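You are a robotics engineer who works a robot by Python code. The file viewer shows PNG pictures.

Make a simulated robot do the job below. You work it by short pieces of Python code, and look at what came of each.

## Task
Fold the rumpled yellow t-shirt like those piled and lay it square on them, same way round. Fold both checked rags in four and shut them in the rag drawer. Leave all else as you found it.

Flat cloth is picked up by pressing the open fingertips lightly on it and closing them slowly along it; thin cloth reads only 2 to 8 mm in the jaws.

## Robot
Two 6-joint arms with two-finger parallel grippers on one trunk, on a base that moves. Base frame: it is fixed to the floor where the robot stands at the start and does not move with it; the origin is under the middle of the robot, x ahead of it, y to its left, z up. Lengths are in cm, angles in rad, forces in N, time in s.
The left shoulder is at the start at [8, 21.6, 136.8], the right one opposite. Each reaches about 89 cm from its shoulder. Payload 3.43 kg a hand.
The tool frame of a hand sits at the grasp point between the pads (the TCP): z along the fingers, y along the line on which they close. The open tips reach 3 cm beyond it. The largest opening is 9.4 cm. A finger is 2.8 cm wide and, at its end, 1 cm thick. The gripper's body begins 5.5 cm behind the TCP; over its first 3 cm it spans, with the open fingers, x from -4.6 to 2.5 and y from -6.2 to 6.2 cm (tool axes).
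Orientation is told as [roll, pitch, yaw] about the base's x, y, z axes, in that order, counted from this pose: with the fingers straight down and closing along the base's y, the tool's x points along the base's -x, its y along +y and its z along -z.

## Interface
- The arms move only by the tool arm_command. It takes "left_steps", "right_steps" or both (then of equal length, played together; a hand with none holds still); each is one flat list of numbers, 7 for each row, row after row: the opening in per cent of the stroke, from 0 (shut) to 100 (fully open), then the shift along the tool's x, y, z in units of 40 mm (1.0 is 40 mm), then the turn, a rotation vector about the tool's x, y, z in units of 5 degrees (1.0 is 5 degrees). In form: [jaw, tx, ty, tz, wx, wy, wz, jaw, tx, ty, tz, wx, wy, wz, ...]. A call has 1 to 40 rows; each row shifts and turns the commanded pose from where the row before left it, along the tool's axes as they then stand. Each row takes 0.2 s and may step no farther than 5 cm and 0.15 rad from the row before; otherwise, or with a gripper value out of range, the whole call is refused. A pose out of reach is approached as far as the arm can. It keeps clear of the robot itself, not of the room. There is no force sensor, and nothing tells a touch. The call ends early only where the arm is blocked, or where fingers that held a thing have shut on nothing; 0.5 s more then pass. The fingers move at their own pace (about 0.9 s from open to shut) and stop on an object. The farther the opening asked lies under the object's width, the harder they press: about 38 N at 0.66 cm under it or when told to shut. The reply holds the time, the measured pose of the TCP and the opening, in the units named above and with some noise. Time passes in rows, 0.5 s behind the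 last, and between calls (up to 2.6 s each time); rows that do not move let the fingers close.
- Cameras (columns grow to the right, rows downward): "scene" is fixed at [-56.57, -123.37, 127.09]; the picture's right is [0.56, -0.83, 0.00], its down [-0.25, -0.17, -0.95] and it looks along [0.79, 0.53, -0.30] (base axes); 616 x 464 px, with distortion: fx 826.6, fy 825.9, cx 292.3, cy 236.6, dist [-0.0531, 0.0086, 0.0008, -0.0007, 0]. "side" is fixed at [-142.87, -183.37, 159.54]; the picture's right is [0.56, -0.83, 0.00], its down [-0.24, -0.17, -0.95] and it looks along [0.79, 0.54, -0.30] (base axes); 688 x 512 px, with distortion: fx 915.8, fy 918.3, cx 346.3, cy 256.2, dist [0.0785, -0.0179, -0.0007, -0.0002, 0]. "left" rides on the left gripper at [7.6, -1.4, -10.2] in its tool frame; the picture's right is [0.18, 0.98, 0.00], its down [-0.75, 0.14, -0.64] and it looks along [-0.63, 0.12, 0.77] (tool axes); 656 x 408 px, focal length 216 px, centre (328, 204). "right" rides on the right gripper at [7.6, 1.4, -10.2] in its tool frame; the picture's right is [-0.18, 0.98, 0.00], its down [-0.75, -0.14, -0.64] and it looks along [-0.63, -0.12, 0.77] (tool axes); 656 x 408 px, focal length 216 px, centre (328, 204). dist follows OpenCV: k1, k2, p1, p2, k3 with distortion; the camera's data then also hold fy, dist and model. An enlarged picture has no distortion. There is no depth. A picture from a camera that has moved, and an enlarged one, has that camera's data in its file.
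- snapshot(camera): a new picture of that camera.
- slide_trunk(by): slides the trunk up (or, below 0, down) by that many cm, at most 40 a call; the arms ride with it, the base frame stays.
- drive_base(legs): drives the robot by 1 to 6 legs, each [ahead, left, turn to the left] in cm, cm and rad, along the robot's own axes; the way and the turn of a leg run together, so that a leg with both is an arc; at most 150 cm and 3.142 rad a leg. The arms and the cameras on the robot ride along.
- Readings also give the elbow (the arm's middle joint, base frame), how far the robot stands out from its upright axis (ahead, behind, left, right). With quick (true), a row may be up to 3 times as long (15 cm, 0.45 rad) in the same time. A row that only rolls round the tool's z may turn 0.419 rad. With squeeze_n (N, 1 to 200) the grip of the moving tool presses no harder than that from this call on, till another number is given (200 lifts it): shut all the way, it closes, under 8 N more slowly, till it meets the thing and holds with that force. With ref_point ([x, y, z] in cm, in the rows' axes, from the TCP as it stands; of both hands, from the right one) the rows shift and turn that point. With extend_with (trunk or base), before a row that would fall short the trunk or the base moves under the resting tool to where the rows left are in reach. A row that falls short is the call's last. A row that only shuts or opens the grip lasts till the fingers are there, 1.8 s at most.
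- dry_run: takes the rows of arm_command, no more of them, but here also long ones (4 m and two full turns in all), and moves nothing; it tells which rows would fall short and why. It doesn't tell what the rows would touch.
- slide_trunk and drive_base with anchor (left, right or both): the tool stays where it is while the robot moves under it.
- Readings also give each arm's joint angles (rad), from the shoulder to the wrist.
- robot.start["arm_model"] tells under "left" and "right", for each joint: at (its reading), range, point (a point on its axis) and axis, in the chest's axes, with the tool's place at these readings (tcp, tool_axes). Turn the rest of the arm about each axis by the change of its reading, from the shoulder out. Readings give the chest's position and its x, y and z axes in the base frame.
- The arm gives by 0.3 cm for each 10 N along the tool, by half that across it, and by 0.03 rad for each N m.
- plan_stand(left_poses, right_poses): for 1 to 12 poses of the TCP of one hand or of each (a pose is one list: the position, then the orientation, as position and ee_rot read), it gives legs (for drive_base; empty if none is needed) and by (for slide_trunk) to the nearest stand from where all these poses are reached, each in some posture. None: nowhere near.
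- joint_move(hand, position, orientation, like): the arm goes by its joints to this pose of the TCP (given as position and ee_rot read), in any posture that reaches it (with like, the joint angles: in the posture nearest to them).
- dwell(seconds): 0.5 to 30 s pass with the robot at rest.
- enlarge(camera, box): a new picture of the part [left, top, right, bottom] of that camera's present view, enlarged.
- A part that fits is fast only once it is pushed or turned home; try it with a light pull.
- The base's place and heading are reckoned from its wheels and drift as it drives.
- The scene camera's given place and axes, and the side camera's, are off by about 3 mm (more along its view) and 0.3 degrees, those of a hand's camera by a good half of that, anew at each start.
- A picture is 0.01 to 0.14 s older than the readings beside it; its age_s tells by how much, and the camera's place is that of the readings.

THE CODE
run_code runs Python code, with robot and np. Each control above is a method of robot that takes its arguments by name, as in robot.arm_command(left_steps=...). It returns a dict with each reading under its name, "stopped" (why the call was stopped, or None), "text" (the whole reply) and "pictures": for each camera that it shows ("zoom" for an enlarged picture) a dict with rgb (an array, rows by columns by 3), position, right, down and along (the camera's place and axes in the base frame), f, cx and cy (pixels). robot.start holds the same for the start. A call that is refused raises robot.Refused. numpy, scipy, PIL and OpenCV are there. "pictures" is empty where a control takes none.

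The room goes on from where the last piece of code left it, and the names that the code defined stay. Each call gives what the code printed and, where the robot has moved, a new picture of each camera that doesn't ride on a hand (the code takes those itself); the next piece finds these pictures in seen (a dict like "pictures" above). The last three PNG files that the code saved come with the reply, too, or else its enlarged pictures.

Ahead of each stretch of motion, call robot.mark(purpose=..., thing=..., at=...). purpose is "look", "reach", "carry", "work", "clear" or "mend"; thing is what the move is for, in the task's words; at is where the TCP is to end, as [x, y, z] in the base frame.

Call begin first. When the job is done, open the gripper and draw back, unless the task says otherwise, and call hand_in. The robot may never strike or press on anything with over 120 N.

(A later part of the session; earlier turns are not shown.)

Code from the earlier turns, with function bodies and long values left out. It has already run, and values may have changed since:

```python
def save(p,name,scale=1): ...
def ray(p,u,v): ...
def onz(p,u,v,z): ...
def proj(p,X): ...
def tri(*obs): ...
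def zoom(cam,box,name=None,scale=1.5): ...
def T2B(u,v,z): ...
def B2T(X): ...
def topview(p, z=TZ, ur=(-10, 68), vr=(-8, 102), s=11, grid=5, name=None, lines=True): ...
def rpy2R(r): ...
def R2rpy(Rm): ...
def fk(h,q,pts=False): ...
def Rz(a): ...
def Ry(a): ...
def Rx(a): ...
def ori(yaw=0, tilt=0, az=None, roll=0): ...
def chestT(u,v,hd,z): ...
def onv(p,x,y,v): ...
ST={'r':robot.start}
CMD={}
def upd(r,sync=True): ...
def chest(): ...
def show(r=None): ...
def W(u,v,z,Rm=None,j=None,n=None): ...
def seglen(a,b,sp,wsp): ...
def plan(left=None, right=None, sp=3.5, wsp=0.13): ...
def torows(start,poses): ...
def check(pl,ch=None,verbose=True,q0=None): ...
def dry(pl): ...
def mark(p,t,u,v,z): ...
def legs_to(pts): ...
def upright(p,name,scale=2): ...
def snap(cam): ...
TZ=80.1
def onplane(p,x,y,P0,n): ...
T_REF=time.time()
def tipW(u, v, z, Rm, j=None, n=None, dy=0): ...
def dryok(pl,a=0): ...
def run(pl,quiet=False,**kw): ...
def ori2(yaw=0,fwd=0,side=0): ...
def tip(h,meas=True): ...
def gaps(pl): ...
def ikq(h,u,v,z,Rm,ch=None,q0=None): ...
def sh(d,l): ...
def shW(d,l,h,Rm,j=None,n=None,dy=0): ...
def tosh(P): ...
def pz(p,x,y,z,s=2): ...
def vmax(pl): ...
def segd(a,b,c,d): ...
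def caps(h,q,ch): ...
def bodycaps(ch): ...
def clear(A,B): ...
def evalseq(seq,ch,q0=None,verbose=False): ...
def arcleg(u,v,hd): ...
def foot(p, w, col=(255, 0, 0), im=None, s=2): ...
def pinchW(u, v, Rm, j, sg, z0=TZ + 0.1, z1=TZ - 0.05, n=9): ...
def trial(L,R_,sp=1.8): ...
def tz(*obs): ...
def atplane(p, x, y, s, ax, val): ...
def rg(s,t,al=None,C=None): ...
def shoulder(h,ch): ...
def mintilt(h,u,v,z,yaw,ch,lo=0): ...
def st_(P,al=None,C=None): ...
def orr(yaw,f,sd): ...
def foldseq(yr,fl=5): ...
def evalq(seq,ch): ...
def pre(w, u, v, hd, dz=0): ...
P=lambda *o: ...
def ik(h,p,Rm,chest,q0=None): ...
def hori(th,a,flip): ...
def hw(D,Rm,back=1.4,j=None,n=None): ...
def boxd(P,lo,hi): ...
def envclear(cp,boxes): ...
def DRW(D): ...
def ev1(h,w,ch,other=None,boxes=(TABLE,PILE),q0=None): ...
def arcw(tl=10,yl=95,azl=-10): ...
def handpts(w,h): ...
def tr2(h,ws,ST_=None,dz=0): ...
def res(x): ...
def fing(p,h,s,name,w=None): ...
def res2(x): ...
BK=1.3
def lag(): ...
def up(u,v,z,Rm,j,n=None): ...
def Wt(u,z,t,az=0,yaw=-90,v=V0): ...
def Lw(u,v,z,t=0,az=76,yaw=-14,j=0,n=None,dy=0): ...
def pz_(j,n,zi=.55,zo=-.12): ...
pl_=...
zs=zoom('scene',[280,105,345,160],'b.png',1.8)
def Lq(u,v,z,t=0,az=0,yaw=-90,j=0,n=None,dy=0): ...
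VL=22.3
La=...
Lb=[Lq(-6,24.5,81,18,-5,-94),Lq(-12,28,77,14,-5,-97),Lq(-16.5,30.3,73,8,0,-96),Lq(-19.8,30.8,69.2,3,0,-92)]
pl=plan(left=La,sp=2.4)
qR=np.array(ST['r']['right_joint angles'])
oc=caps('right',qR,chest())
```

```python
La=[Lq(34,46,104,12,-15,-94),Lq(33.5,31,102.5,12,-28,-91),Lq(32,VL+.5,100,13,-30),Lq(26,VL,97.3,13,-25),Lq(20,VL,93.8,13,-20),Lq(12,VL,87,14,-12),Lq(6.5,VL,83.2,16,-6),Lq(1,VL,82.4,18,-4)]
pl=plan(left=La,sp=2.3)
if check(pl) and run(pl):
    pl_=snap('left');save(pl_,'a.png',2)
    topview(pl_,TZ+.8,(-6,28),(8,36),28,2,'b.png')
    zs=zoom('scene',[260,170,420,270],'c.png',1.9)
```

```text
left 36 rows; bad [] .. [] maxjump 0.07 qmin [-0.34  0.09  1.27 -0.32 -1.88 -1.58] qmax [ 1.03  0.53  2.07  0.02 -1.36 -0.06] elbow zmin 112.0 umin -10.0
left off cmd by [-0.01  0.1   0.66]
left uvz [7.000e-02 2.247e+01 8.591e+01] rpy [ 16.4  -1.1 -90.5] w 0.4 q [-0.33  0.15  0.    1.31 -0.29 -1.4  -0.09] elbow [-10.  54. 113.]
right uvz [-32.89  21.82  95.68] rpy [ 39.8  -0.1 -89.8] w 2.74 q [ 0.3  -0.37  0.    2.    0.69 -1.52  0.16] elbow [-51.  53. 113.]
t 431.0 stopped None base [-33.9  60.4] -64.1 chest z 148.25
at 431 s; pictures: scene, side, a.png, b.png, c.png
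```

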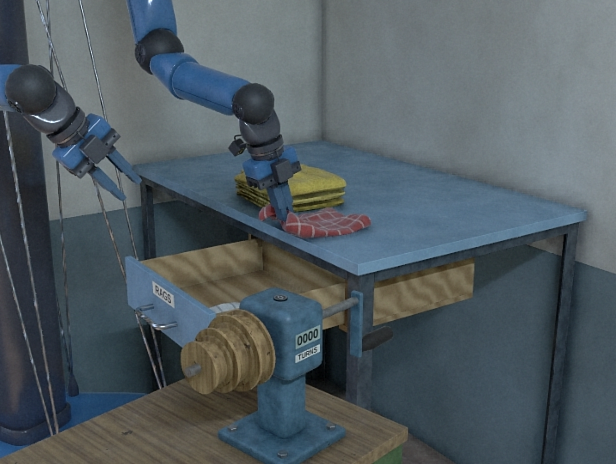

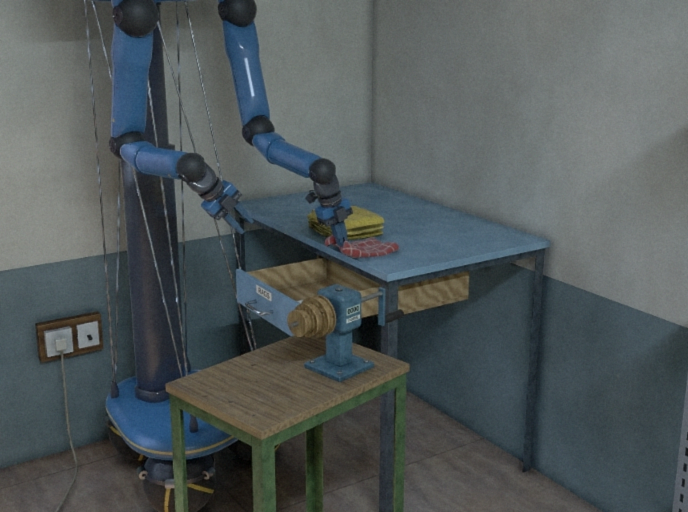

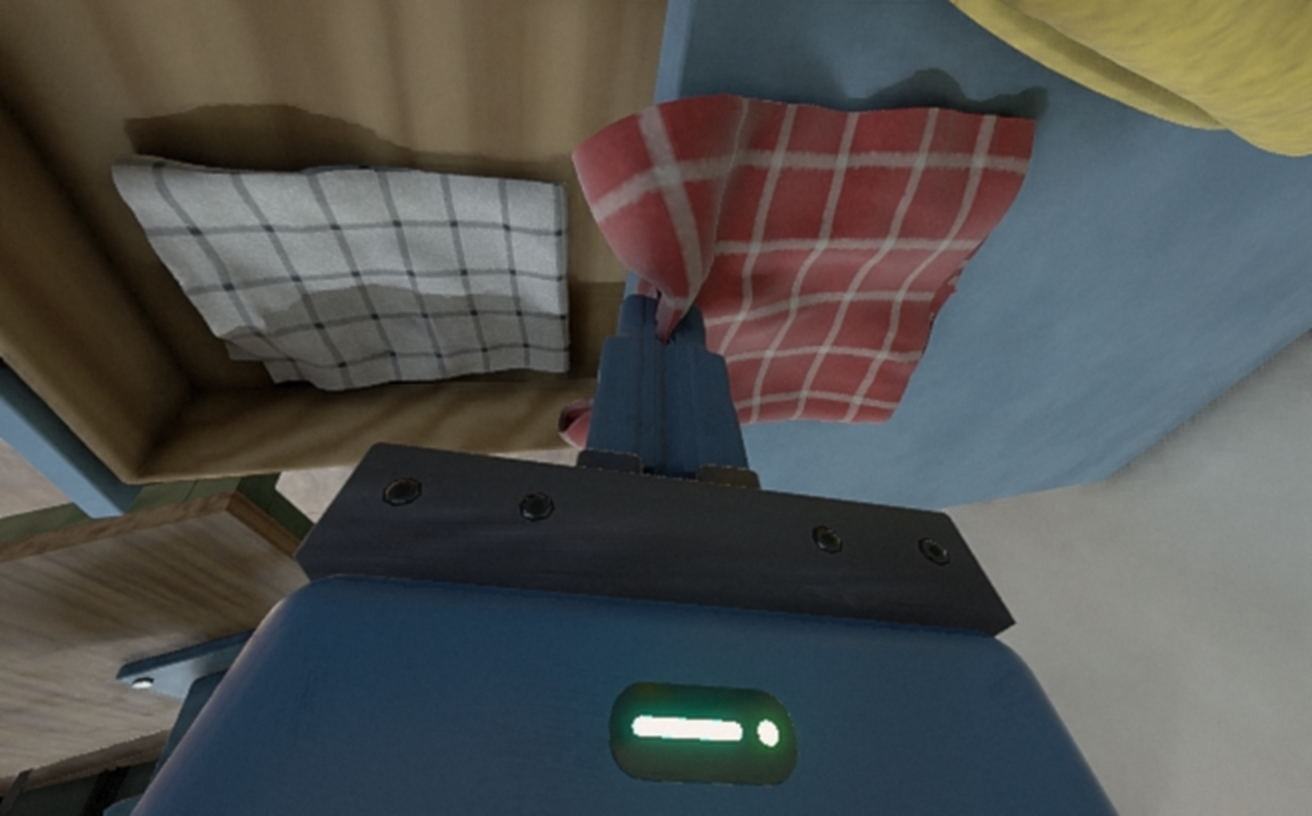

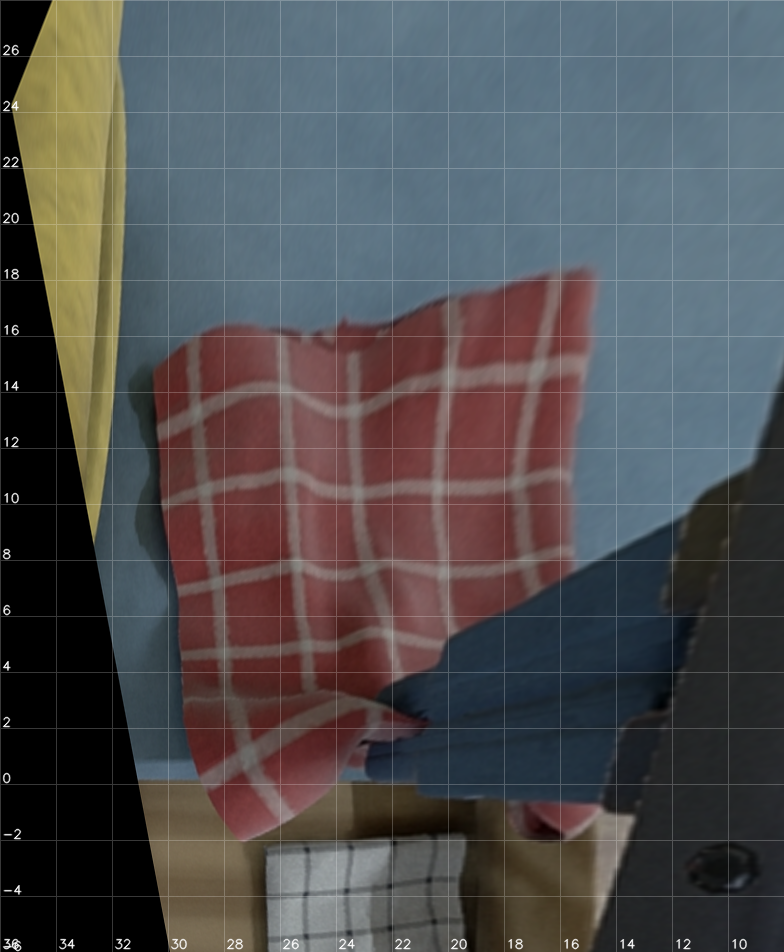

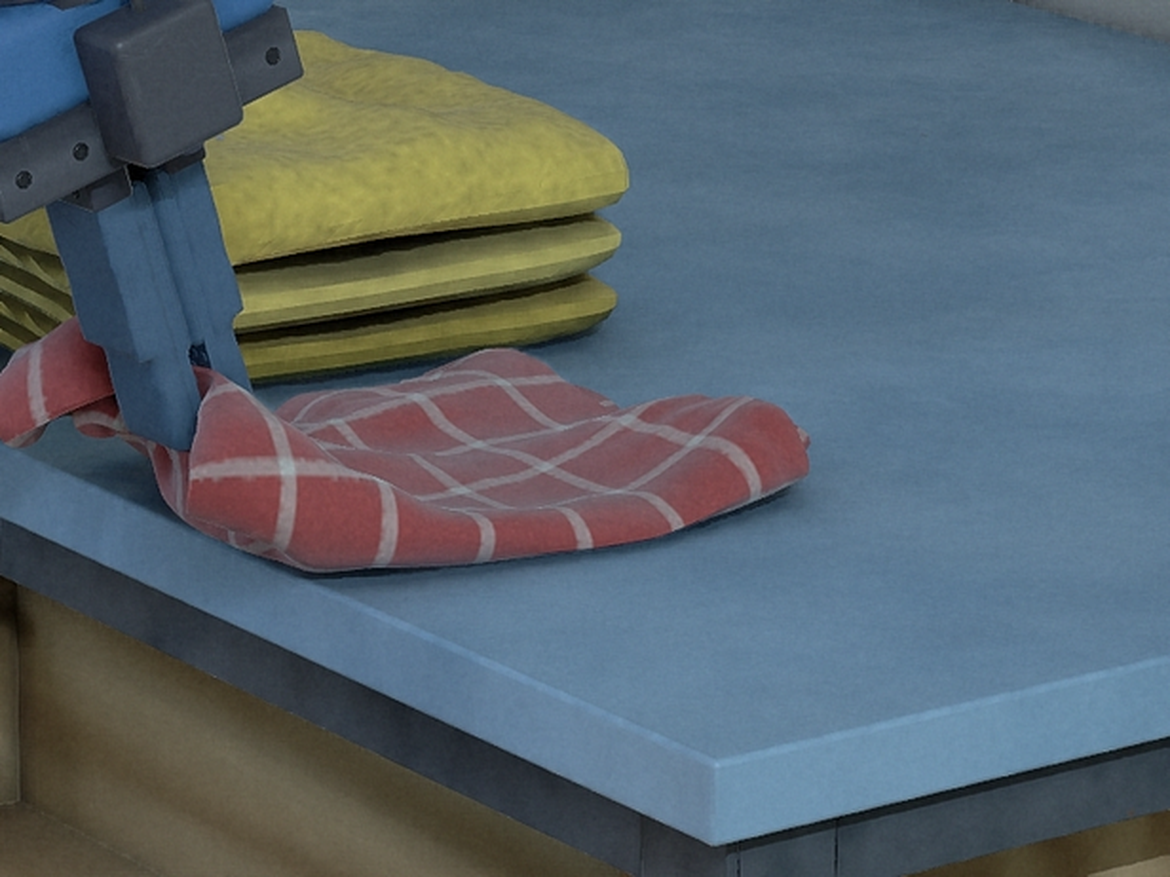

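```python
import inspect,time
print((time.time()-T_REF)/60)
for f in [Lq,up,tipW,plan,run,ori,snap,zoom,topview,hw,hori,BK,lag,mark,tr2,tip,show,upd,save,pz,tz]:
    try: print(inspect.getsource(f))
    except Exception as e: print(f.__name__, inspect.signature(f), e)
show()
```

```text
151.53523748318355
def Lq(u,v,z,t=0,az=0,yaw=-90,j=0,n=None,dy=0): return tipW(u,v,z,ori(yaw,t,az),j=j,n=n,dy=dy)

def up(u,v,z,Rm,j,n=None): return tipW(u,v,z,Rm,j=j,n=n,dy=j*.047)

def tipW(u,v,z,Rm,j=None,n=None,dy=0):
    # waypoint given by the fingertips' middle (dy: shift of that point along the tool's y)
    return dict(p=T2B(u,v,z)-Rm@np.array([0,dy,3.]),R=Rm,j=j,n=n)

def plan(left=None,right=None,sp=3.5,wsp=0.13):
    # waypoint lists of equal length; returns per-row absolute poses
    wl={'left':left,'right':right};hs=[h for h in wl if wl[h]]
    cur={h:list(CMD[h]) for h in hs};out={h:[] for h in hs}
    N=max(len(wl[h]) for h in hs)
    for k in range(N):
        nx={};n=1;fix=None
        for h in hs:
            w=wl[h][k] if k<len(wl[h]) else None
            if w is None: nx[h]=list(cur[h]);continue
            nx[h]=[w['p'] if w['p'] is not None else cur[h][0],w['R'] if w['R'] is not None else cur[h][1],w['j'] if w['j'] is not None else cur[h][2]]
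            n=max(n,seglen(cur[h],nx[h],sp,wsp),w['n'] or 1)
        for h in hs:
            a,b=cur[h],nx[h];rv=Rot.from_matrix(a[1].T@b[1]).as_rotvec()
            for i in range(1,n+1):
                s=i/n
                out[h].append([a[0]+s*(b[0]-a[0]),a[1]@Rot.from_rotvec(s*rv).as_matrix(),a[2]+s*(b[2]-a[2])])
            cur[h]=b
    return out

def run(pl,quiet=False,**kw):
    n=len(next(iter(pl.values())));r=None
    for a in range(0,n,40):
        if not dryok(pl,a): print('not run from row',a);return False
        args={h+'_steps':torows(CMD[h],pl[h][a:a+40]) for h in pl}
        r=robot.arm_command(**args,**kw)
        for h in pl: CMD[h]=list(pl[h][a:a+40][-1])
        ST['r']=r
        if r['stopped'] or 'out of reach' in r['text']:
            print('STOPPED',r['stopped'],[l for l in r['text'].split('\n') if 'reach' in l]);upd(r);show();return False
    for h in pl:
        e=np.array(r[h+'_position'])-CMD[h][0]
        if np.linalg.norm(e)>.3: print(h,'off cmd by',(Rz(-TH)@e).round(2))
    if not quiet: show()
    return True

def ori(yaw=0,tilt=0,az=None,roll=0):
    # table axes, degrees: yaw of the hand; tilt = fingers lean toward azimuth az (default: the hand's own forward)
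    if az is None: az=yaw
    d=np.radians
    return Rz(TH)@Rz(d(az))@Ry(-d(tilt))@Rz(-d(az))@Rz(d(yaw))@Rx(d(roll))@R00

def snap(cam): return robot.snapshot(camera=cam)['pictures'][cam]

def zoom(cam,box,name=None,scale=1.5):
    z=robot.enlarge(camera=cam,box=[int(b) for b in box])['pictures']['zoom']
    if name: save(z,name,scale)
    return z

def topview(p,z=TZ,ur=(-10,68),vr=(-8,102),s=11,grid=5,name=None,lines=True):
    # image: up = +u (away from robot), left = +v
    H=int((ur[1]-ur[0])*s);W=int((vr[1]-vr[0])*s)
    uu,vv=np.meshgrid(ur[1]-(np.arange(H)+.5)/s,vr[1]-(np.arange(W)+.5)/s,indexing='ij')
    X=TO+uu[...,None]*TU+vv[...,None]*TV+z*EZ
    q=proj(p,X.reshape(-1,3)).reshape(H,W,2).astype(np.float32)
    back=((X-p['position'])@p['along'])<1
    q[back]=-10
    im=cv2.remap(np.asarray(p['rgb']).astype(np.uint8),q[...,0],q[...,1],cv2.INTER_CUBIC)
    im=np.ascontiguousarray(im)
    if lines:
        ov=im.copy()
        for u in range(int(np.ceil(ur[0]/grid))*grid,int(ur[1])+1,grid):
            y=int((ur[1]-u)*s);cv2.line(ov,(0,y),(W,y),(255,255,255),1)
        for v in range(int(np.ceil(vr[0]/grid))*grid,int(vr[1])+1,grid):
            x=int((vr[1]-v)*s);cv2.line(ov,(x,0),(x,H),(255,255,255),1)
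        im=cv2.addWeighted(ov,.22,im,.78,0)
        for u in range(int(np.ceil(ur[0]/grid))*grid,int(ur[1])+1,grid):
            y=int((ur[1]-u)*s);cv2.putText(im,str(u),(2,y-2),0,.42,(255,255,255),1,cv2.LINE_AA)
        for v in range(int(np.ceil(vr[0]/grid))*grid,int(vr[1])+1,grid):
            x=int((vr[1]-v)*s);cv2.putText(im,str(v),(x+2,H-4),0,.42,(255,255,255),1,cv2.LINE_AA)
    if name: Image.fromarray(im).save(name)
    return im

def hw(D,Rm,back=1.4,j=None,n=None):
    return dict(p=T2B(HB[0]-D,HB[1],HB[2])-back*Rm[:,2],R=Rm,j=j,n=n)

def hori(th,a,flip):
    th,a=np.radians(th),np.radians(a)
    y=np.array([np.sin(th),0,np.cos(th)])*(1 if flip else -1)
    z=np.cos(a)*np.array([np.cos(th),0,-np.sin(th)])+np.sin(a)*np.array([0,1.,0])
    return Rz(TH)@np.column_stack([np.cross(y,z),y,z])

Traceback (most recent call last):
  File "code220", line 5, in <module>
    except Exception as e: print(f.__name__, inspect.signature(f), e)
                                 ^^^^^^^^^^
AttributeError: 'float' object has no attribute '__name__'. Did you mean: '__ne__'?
at 431 s; pictures: none, as the robot has not moved
```

```python
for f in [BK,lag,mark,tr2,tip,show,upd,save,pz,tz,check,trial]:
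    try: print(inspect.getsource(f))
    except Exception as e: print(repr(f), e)
show()
pL=snap('left');pS=snap('scene');pR=snap('right')
save(pL,'a_left.png',1.6);save(pR,'a_right.png',1.6);save(pS,'a_scene.png',1.6)
```

```text
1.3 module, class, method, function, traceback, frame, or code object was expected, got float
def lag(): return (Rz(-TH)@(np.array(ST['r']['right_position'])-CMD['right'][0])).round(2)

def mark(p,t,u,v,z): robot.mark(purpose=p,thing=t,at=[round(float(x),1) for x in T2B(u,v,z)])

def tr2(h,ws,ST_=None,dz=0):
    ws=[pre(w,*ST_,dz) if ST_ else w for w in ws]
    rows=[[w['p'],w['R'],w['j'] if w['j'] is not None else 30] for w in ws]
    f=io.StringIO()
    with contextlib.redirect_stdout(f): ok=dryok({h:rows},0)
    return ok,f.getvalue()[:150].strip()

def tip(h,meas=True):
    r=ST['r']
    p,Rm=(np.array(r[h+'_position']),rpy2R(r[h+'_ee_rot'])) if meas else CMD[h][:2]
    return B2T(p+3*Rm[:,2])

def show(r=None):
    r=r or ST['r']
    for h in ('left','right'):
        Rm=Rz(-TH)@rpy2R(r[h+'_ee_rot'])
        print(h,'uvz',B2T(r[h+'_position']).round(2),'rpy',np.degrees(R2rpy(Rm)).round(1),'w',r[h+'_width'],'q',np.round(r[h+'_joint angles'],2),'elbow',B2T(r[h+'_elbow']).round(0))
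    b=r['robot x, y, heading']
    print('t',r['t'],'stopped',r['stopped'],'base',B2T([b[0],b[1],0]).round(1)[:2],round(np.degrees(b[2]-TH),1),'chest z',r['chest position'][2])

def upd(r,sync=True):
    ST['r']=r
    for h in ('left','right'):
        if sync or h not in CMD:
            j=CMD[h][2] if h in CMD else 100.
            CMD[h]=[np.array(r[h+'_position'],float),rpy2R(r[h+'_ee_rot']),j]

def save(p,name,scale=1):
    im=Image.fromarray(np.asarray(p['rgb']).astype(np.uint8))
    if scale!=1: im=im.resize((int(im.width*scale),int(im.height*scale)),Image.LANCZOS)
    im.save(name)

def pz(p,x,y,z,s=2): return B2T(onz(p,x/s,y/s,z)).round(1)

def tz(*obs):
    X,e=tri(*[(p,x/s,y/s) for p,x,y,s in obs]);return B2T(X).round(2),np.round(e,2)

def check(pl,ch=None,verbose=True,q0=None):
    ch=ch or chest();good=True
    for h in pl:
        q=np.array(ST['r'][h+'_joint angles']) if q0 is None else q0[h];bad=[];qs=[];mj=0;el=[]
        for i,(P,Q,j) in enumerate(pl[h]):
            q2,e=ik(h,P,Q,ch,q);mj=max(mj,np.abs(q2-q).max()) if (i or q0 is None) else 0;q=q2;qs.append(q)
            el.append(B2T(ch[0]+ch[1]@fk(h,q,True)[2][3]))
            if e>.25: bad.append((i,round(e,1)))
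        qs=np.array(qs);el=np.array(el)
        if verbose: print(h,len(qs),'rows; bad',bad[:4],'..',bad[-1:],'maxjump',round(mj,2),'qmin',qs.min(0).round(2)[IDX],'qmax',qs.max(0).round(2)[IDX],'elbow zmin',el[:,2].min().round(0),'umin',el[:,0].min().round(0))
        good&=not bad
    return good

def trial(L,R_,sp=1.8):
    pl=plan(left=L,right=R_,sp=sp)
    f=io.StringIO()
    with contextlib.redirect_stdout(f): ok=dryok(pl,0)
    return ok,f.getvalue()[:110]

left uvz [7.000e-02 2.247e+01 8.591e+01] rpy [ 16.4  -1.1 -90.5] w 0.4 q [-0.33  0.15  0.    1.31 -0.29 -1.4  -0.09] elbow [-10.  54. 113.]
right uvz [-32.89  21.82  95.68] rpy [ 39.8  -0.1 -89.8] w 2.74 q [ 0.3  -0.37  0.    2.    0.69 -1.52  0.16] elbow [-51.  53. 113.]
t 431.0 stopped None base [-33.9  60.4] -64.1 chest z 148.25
at 431 s; pictures: a_left.png, a_right.png, a_scene.png
```

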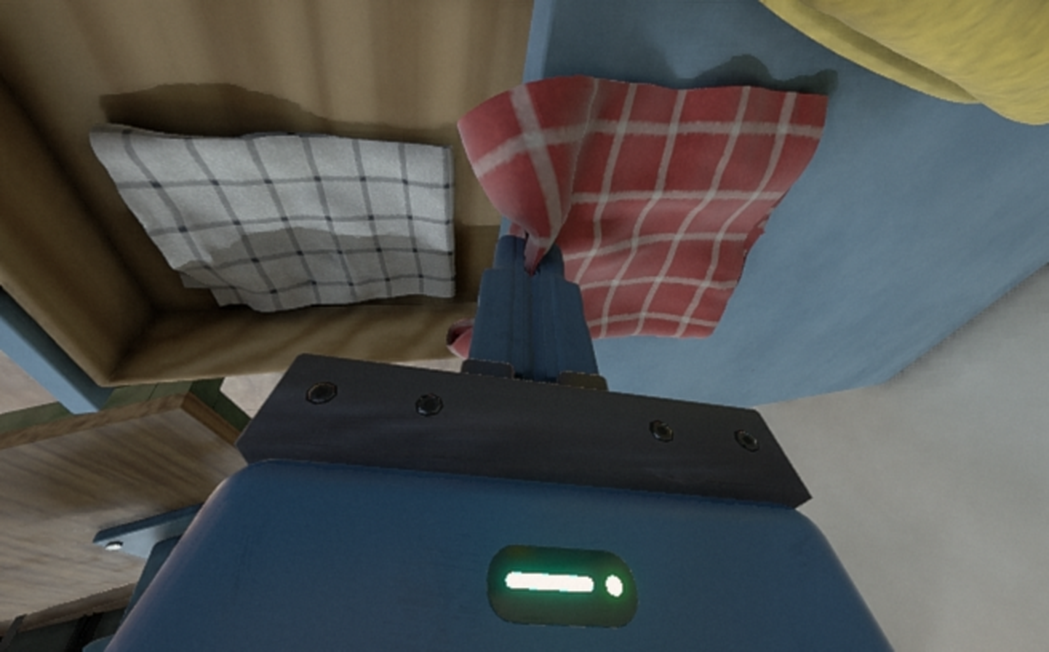

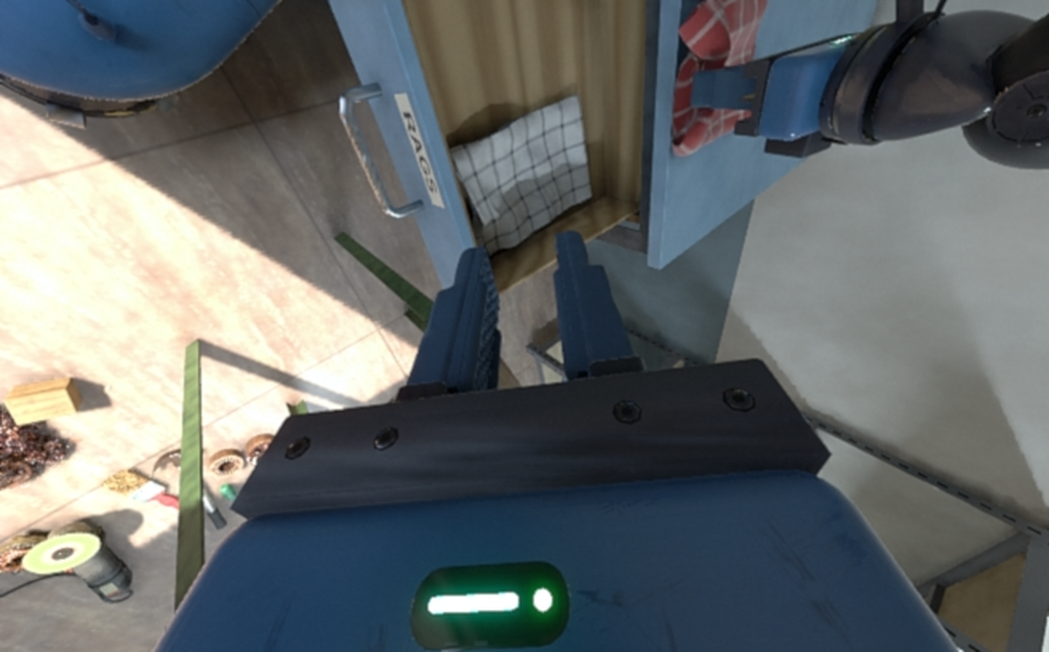

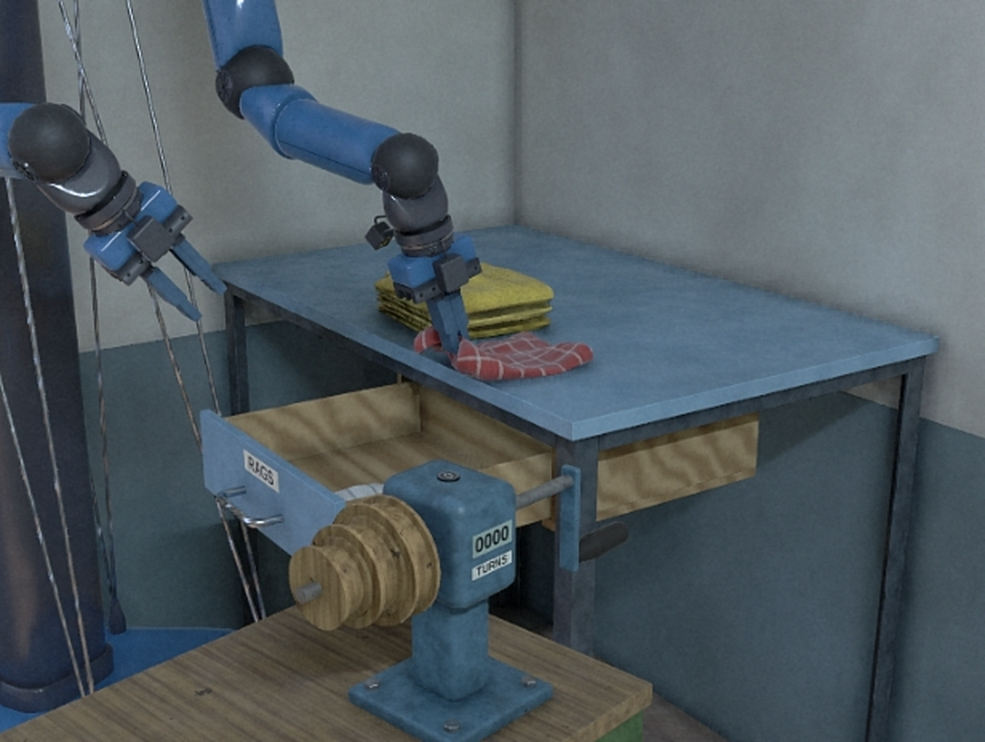

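```python
Lb=[Lq(-6,24.0,81,18,-5,-94),Lq(-12,28,77,14,-5,-97),Lq(-16.5,30.5,73,8,0,-96),Lq(-19.8,30.8,69.2,3,0,-92)]
pl=plan(left=Lb,sp=1.6)
print(check(pl))
mark('carry','red checked rag',-19.9,30.8,72.2)
ok=run(pl)
pL=snap('left');pR=snap('right')
save(pL,'a_left.png',1.6);save(pR,'a_right.png',1.6);zoom('scene',[110,200,400,380],'a_scene.png',1.5)
```

```text
left 19 rows; bad [] .. [] maxjump 0.07 qmin [-0.77  0.05  0.86 -0.32 -1.39 -0.04] qmax [-0.38  0.14  1.29 -0.06 -1.02  0.31] elbow zmin 112.0 umin -13.0
True
left off cmd by [-0.3  0.1  1.1]
left uvz [-20.26  30.9   73.3 ] rpy [  1.7   0.  -92. ] w 0.4 q [-0.76  0.1   0.    0.96 -0.03 -1.07  0.29] elbow [-13.  56. 113.]
right uvz [-32.9   21.82  95.68] rpy [ 39.9  -0.1 -89.8] w 2.74 q [ 0.3  -0.37  0.    2.    0.69 -1.52  0.16] elbow [-51.  53. 113.]
t 435.2 stopped None base [-33.9  60.4] -64.1 chest z 148.25
at 435 s; pictures: scene, side, a_left.png, a_right.png, a_scene.png
```

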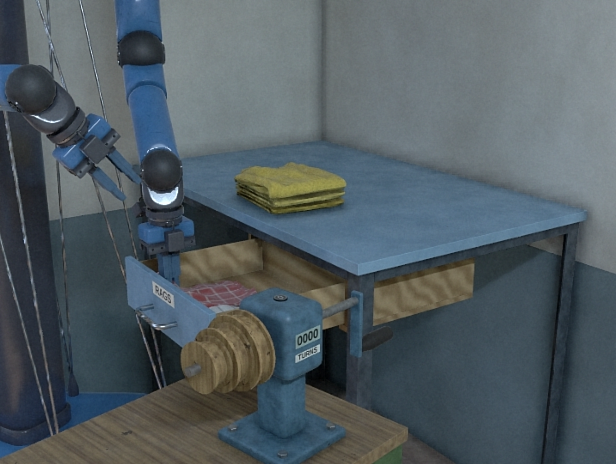

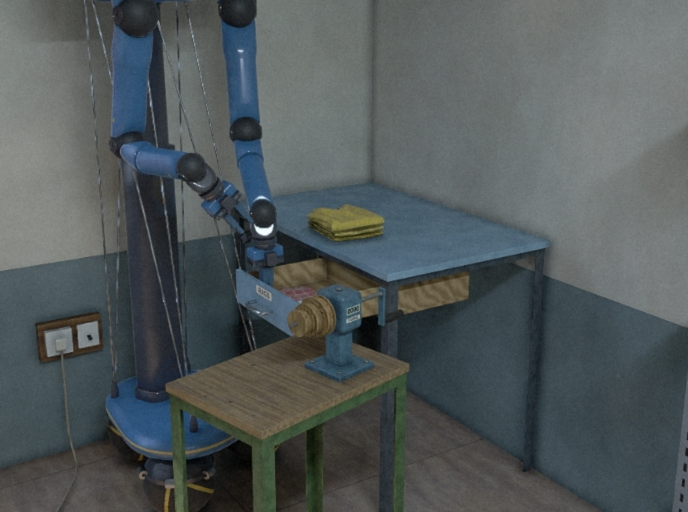

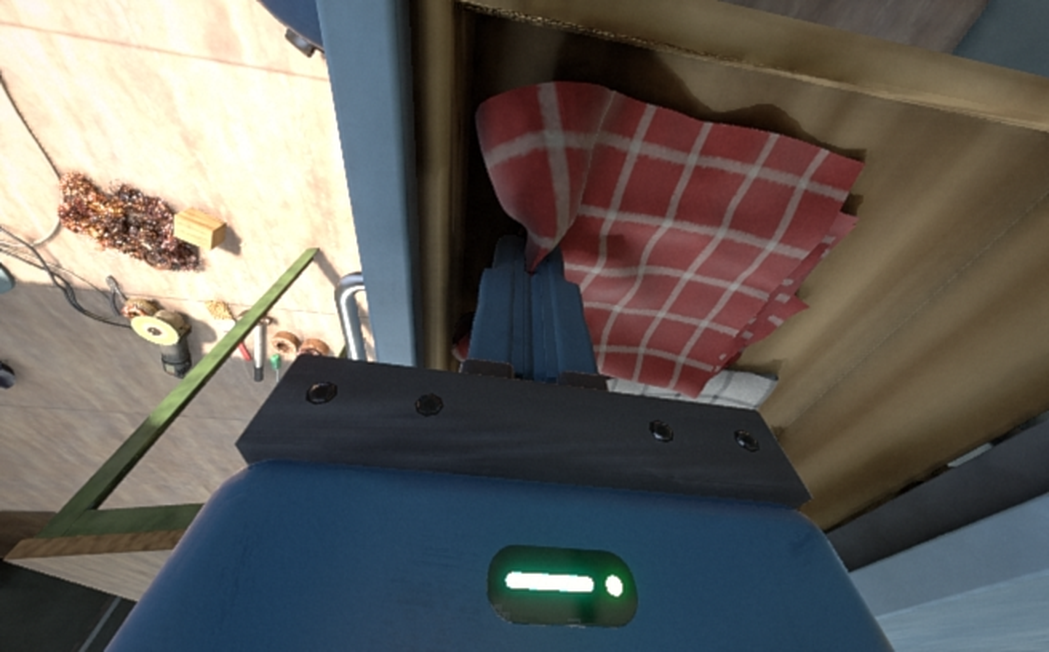

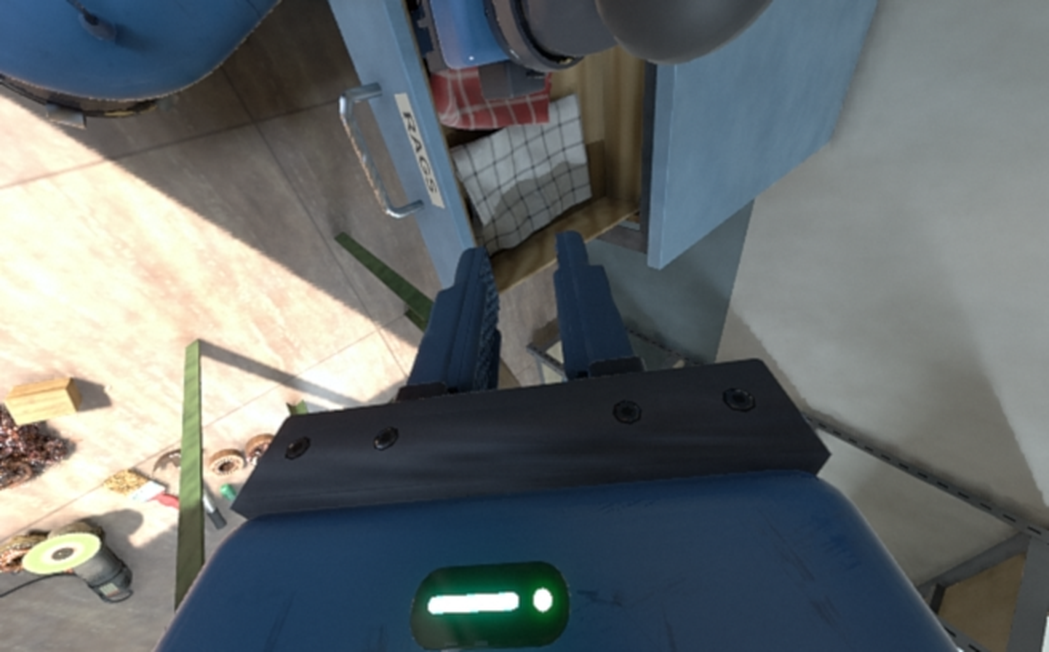

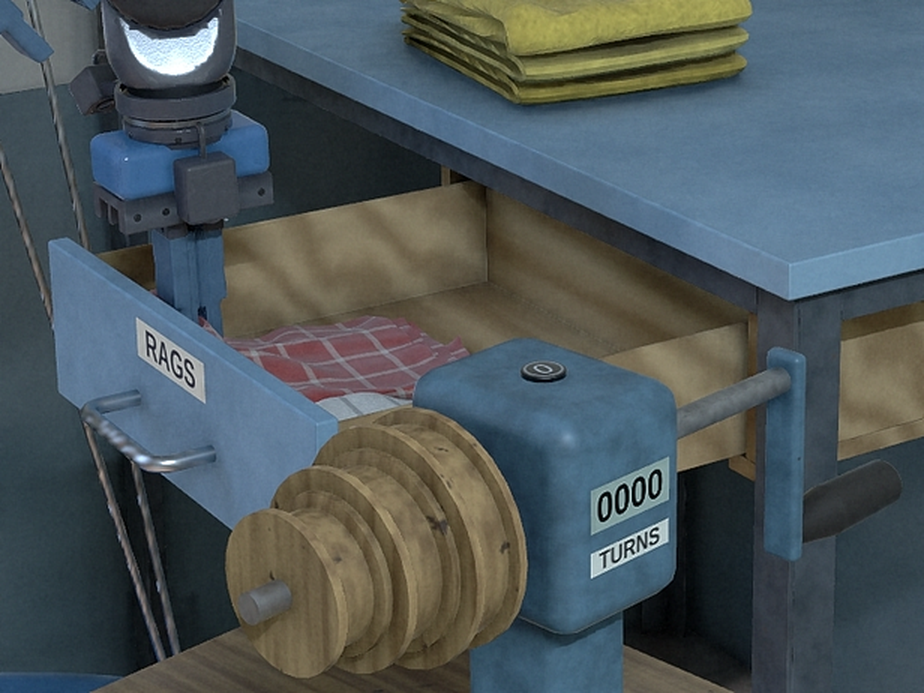

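```python
print(ST['r']['text'][:1500])
r=robot.snapshot(camera='side'); print(r['text'][:1500]); print(r.keys())
print(B2T(CMD['left'][0]))
zoom('scene',[120,205,240,310],'a_scene.png',1.5)
zoom('side',[225,225,335,320],'a_side.png',1.5)
zoom('right',[230,0,400,110],'a_right.png',1.5)
```

```text
t: 435.2
left_position: [54.43, -20.85, 73.3]
left_ee_rot: [0.03, 0.0, -1.99]
left_width: 0.4
left_joint angles: [-0.763, 0.105, 0.0, 0.955, -0.033, -1.066, 0.291]
left_elbow: [70.4, -0.7, 112.6]
right_position: [39.3, -24.52, 95.68]
right_ee_rot: [0.696, -0.002, -1.953]
right_width: 2.74
right_joint angles: [0.297, -0.37, 0.0, 2.004, 0.686, -1.518, 0.157]
right_elbow: [34.4, 11.5, 113.1]
left joints allow a turn about the tool's z of: [3.142, -2.618]
trunk travel left (down, up): [-81.4, 2.6]
robot x, y, heading: [52.87, 11.66, -1.503]
stands out: [38.0, 38.0, 33.0, 35.0]
chest position: [53.12, 11.54, 148.25]
chest axes: [[0.0685, -0.9976, -0.0002], [0.9976, 0.0685, 0.0002], [-0.0002, -0.0002, 1.0]]
taken
dict_keys(['stopped', 'text', 'taken', 'pictures'])
[-19.95700787  30.8         72.1958886 ]
at 435 s; pictures: a_scene.png, a_side.png, a_right.png
```

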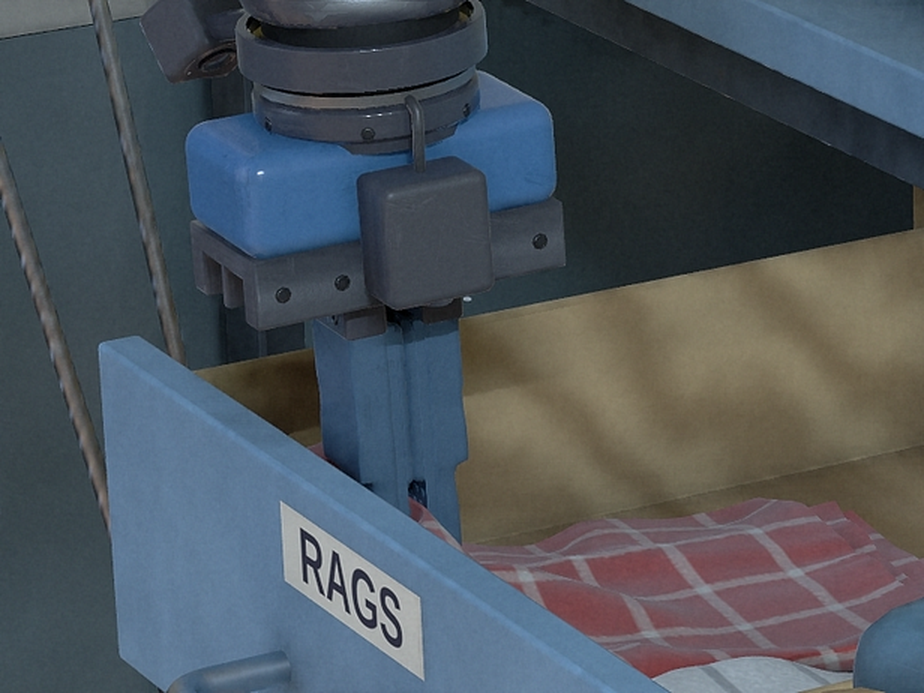

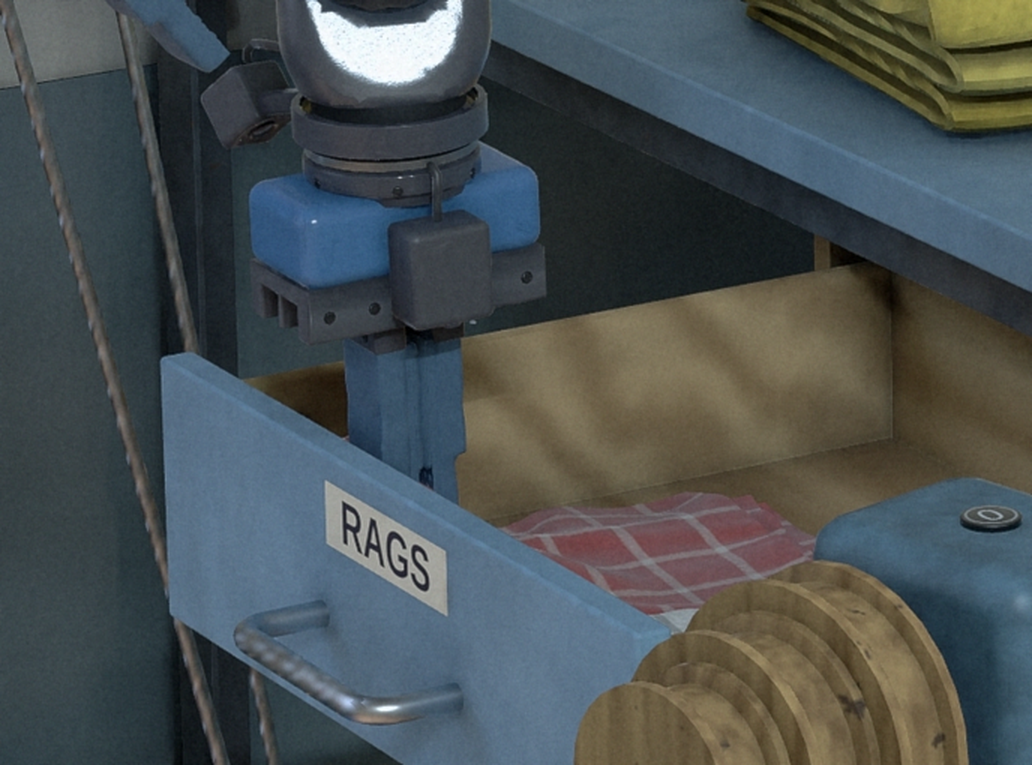

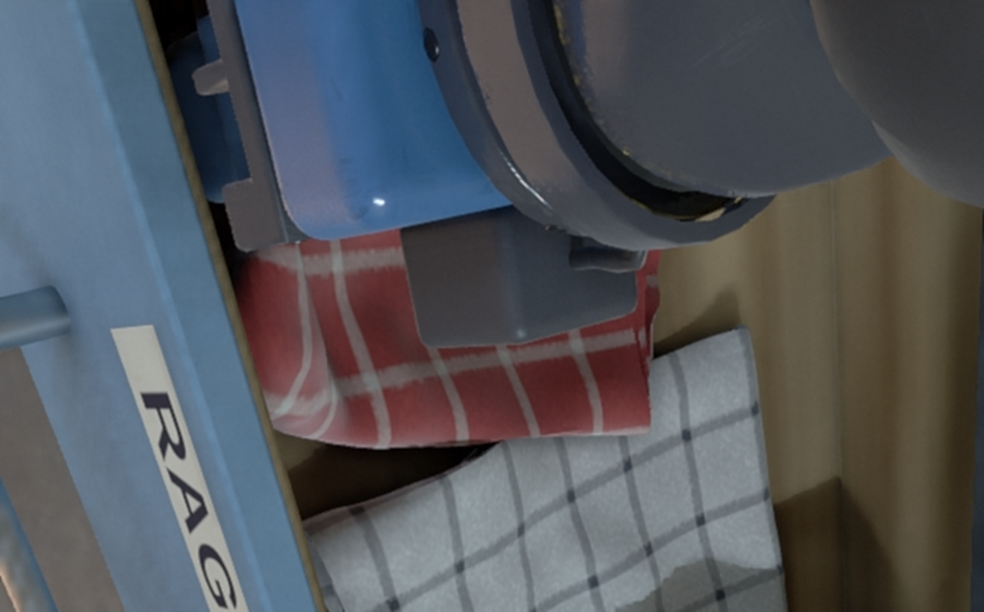

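```python
pL=snap('left')
r=ST['r'];Rm=rpy2R(r['left_ee_rot'])
print('cam now',B2T(pL['position']).round(2),'from reading',B2T(np.array(r['left_position'])+Rm@np.array([7.6,-1.4,-10.2])).round(2),'from cmd',B2T(CMD['left'][0]+CMD['left'][1]@np.array([7.6,-1.4,-10.2])).round(2))
topview(pL,68.2,(-27,6),(12,44),22,2,'a_top.png')
zoom('left',[270,30,560,270],'a_left.png',1.5)
print(tip('left'))
```

```text
cam now [-21.81  38.77  83.55] from reading [-21.7   38.56  83.45] from cmd [-21.62  38.44  82.32]
[-20.1692296   30.90060691  70.3013499 ]
at 435 s; pictures: a_top.png, a_left.png
```

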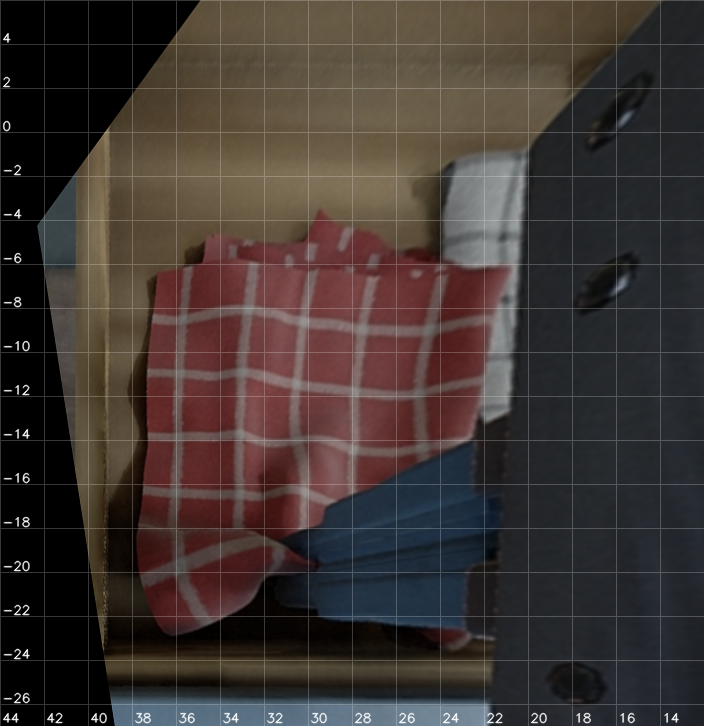

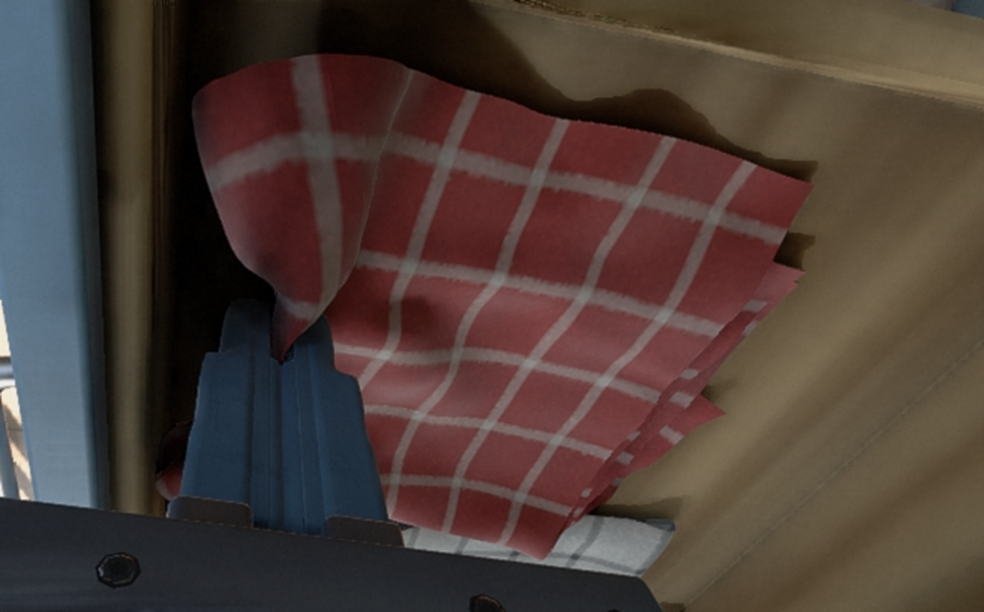

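```python
def bright(z,name,g=.6,scale=1.5):
    a=(np.asarray(z['rgb']).astype(float)/255)**g
    a=np.clip((a-np.percentile(a,.5))/(np.percentile(a,99.7)-np.percentile(a,.5)),0,1)
    save(dict(rgb=(a*255)),name,scale)
zL=zoom('left',[400,70,570,260]);bright(zL,'a_left.png',.7,1.8)
zS=zoom('scene',[175,270,265,325]);bright(zS,'a_scene.png',.7,1.8)
zR=zoom('right',[280,30,380,100]);bright(zR,'a_right.png',.7,1.6)
print(zL['rgb'].shape,zS['rgb'].shape,zR['rgb'].shape)
```

```text
(408, 656, 3) (462, 616, 3) (408, 656, 3)
at 435 s; pictures: a_left.png, a_scene.png, a_right.png
```

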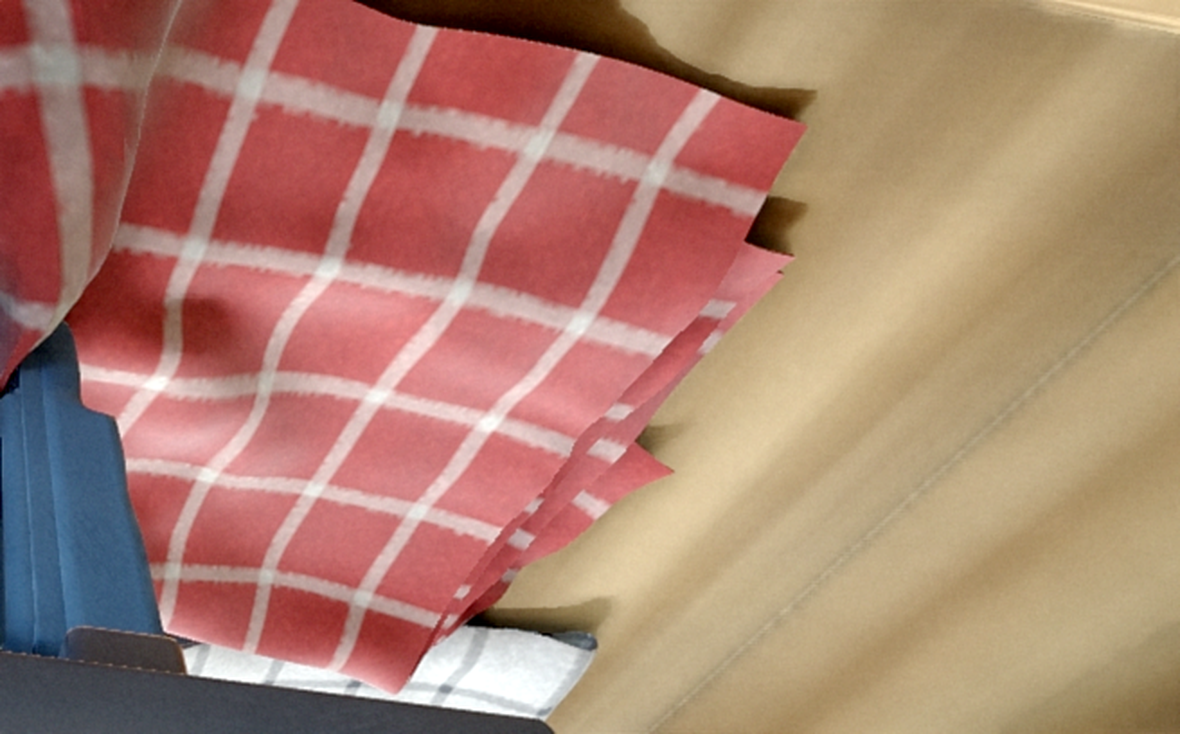

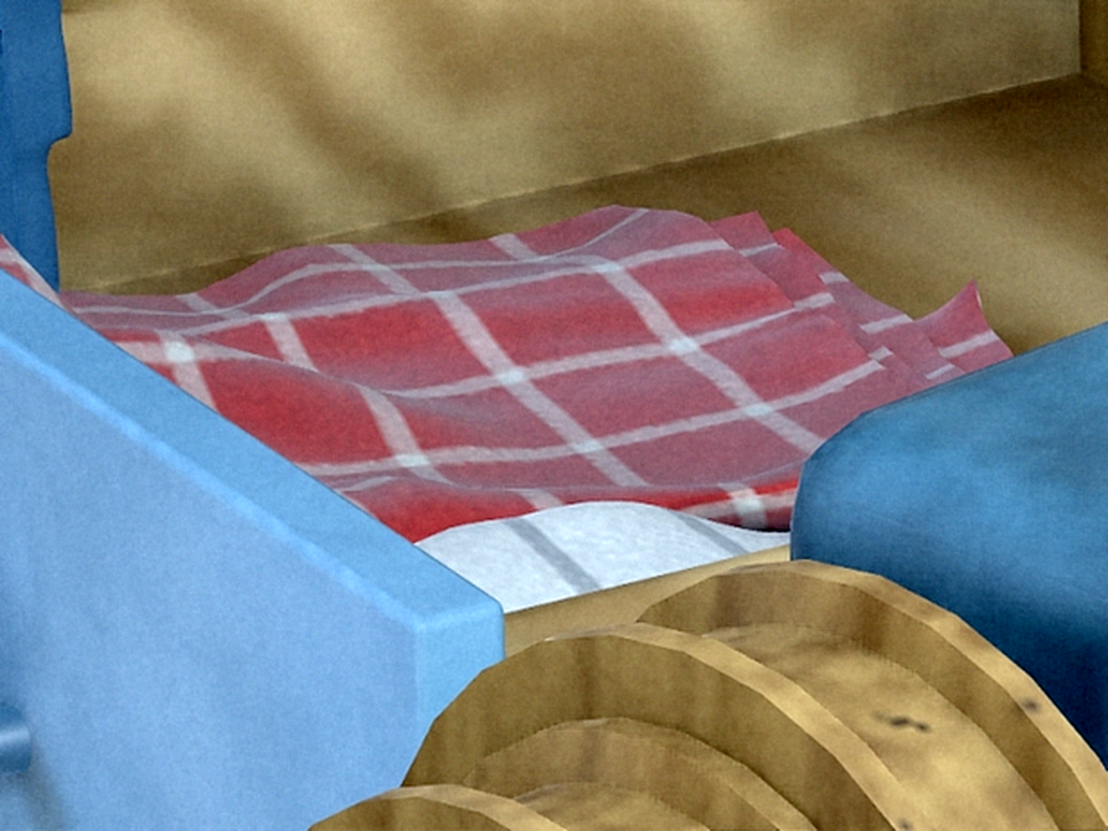

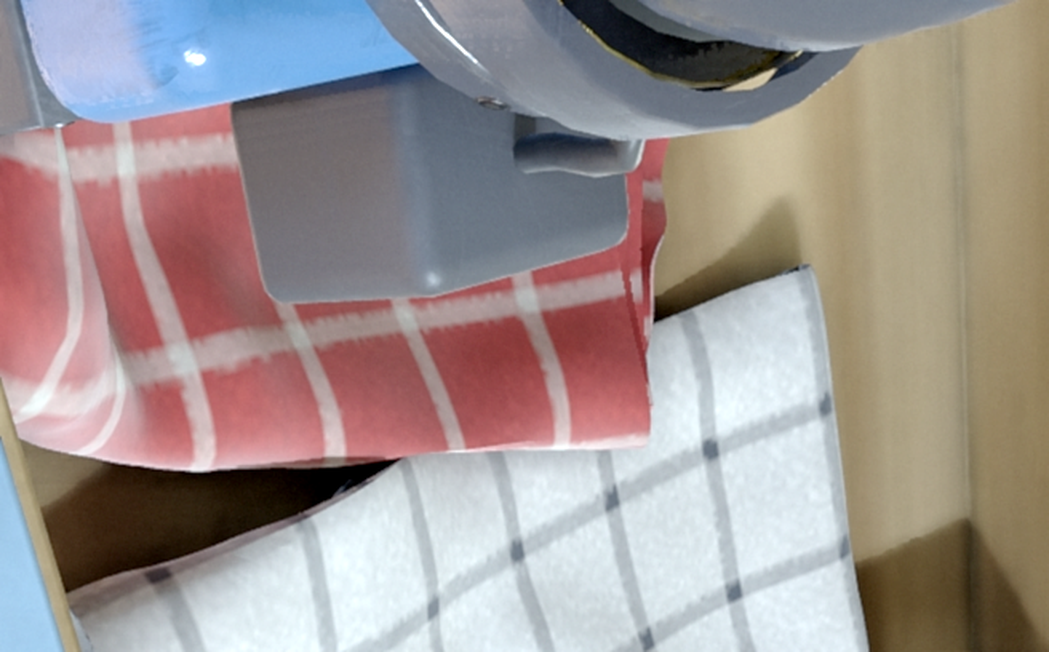

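```python
for n,(a,b) in dict(c1=((805,125),(690,214)),c2=((794,258),(757,212)),c3=((783,272),(787,229)),c4=((674,471),(976,281))).items():
    print(n,tz((zL,*a,1.8),(zS,*b,1.8)))
print('fold corner',tz((zL,397,693,1.8),(zR,648,444,1.6)))
print('white corner',tz((zL,597,645,1.8),(zR,810,266,1.6)))
for n,(a,b) in dict(x1=((657,175),(605,265)),x2=((580,324),(682,345)),x3=((488,423),(760,410))).items():
    print(n,tz((zL,*a,1.8),(zS,*b,1.8)))
print('floor corner back-left',pz(zS,1080,74,67,1.8),pz(zS,1080,74,68,1.8))
```

```text
c1 (array([-4.56, 36.57, 66.33]), array([0.04, 0.04]))
c2 (array([-4.22, 34.44, 67.27]), array([0.41, 0.41]))
c3 (array([-3.88, 34.05, 67.  ]), array([0.39, 0.39]))
c4 (array([-3.09, 29.21, 67.44]), array([0.39, 0.39]))
fold corner (array([-6.21, 20.82, 68.24]), array([0.07, 0.07]))
white corner (array([-0.38, 22.78, 67.5 ]), array([0., 0.]))
x1 (array([-6.91, 35.28, 66.33]), array([0.08, 0.08]))
x2 (array([-6.93, 32.1 , 66.25]), array([0.49, 0.49]))
x3 (array([-7.26, 29.13, 66.05]), array([0.38, 0.38]))
floor corner back-left [ 3.6 37.2 67. ] [ 2.2 34.8 68. ]
at 435 s; pictures: none, as the robot has not moved
```

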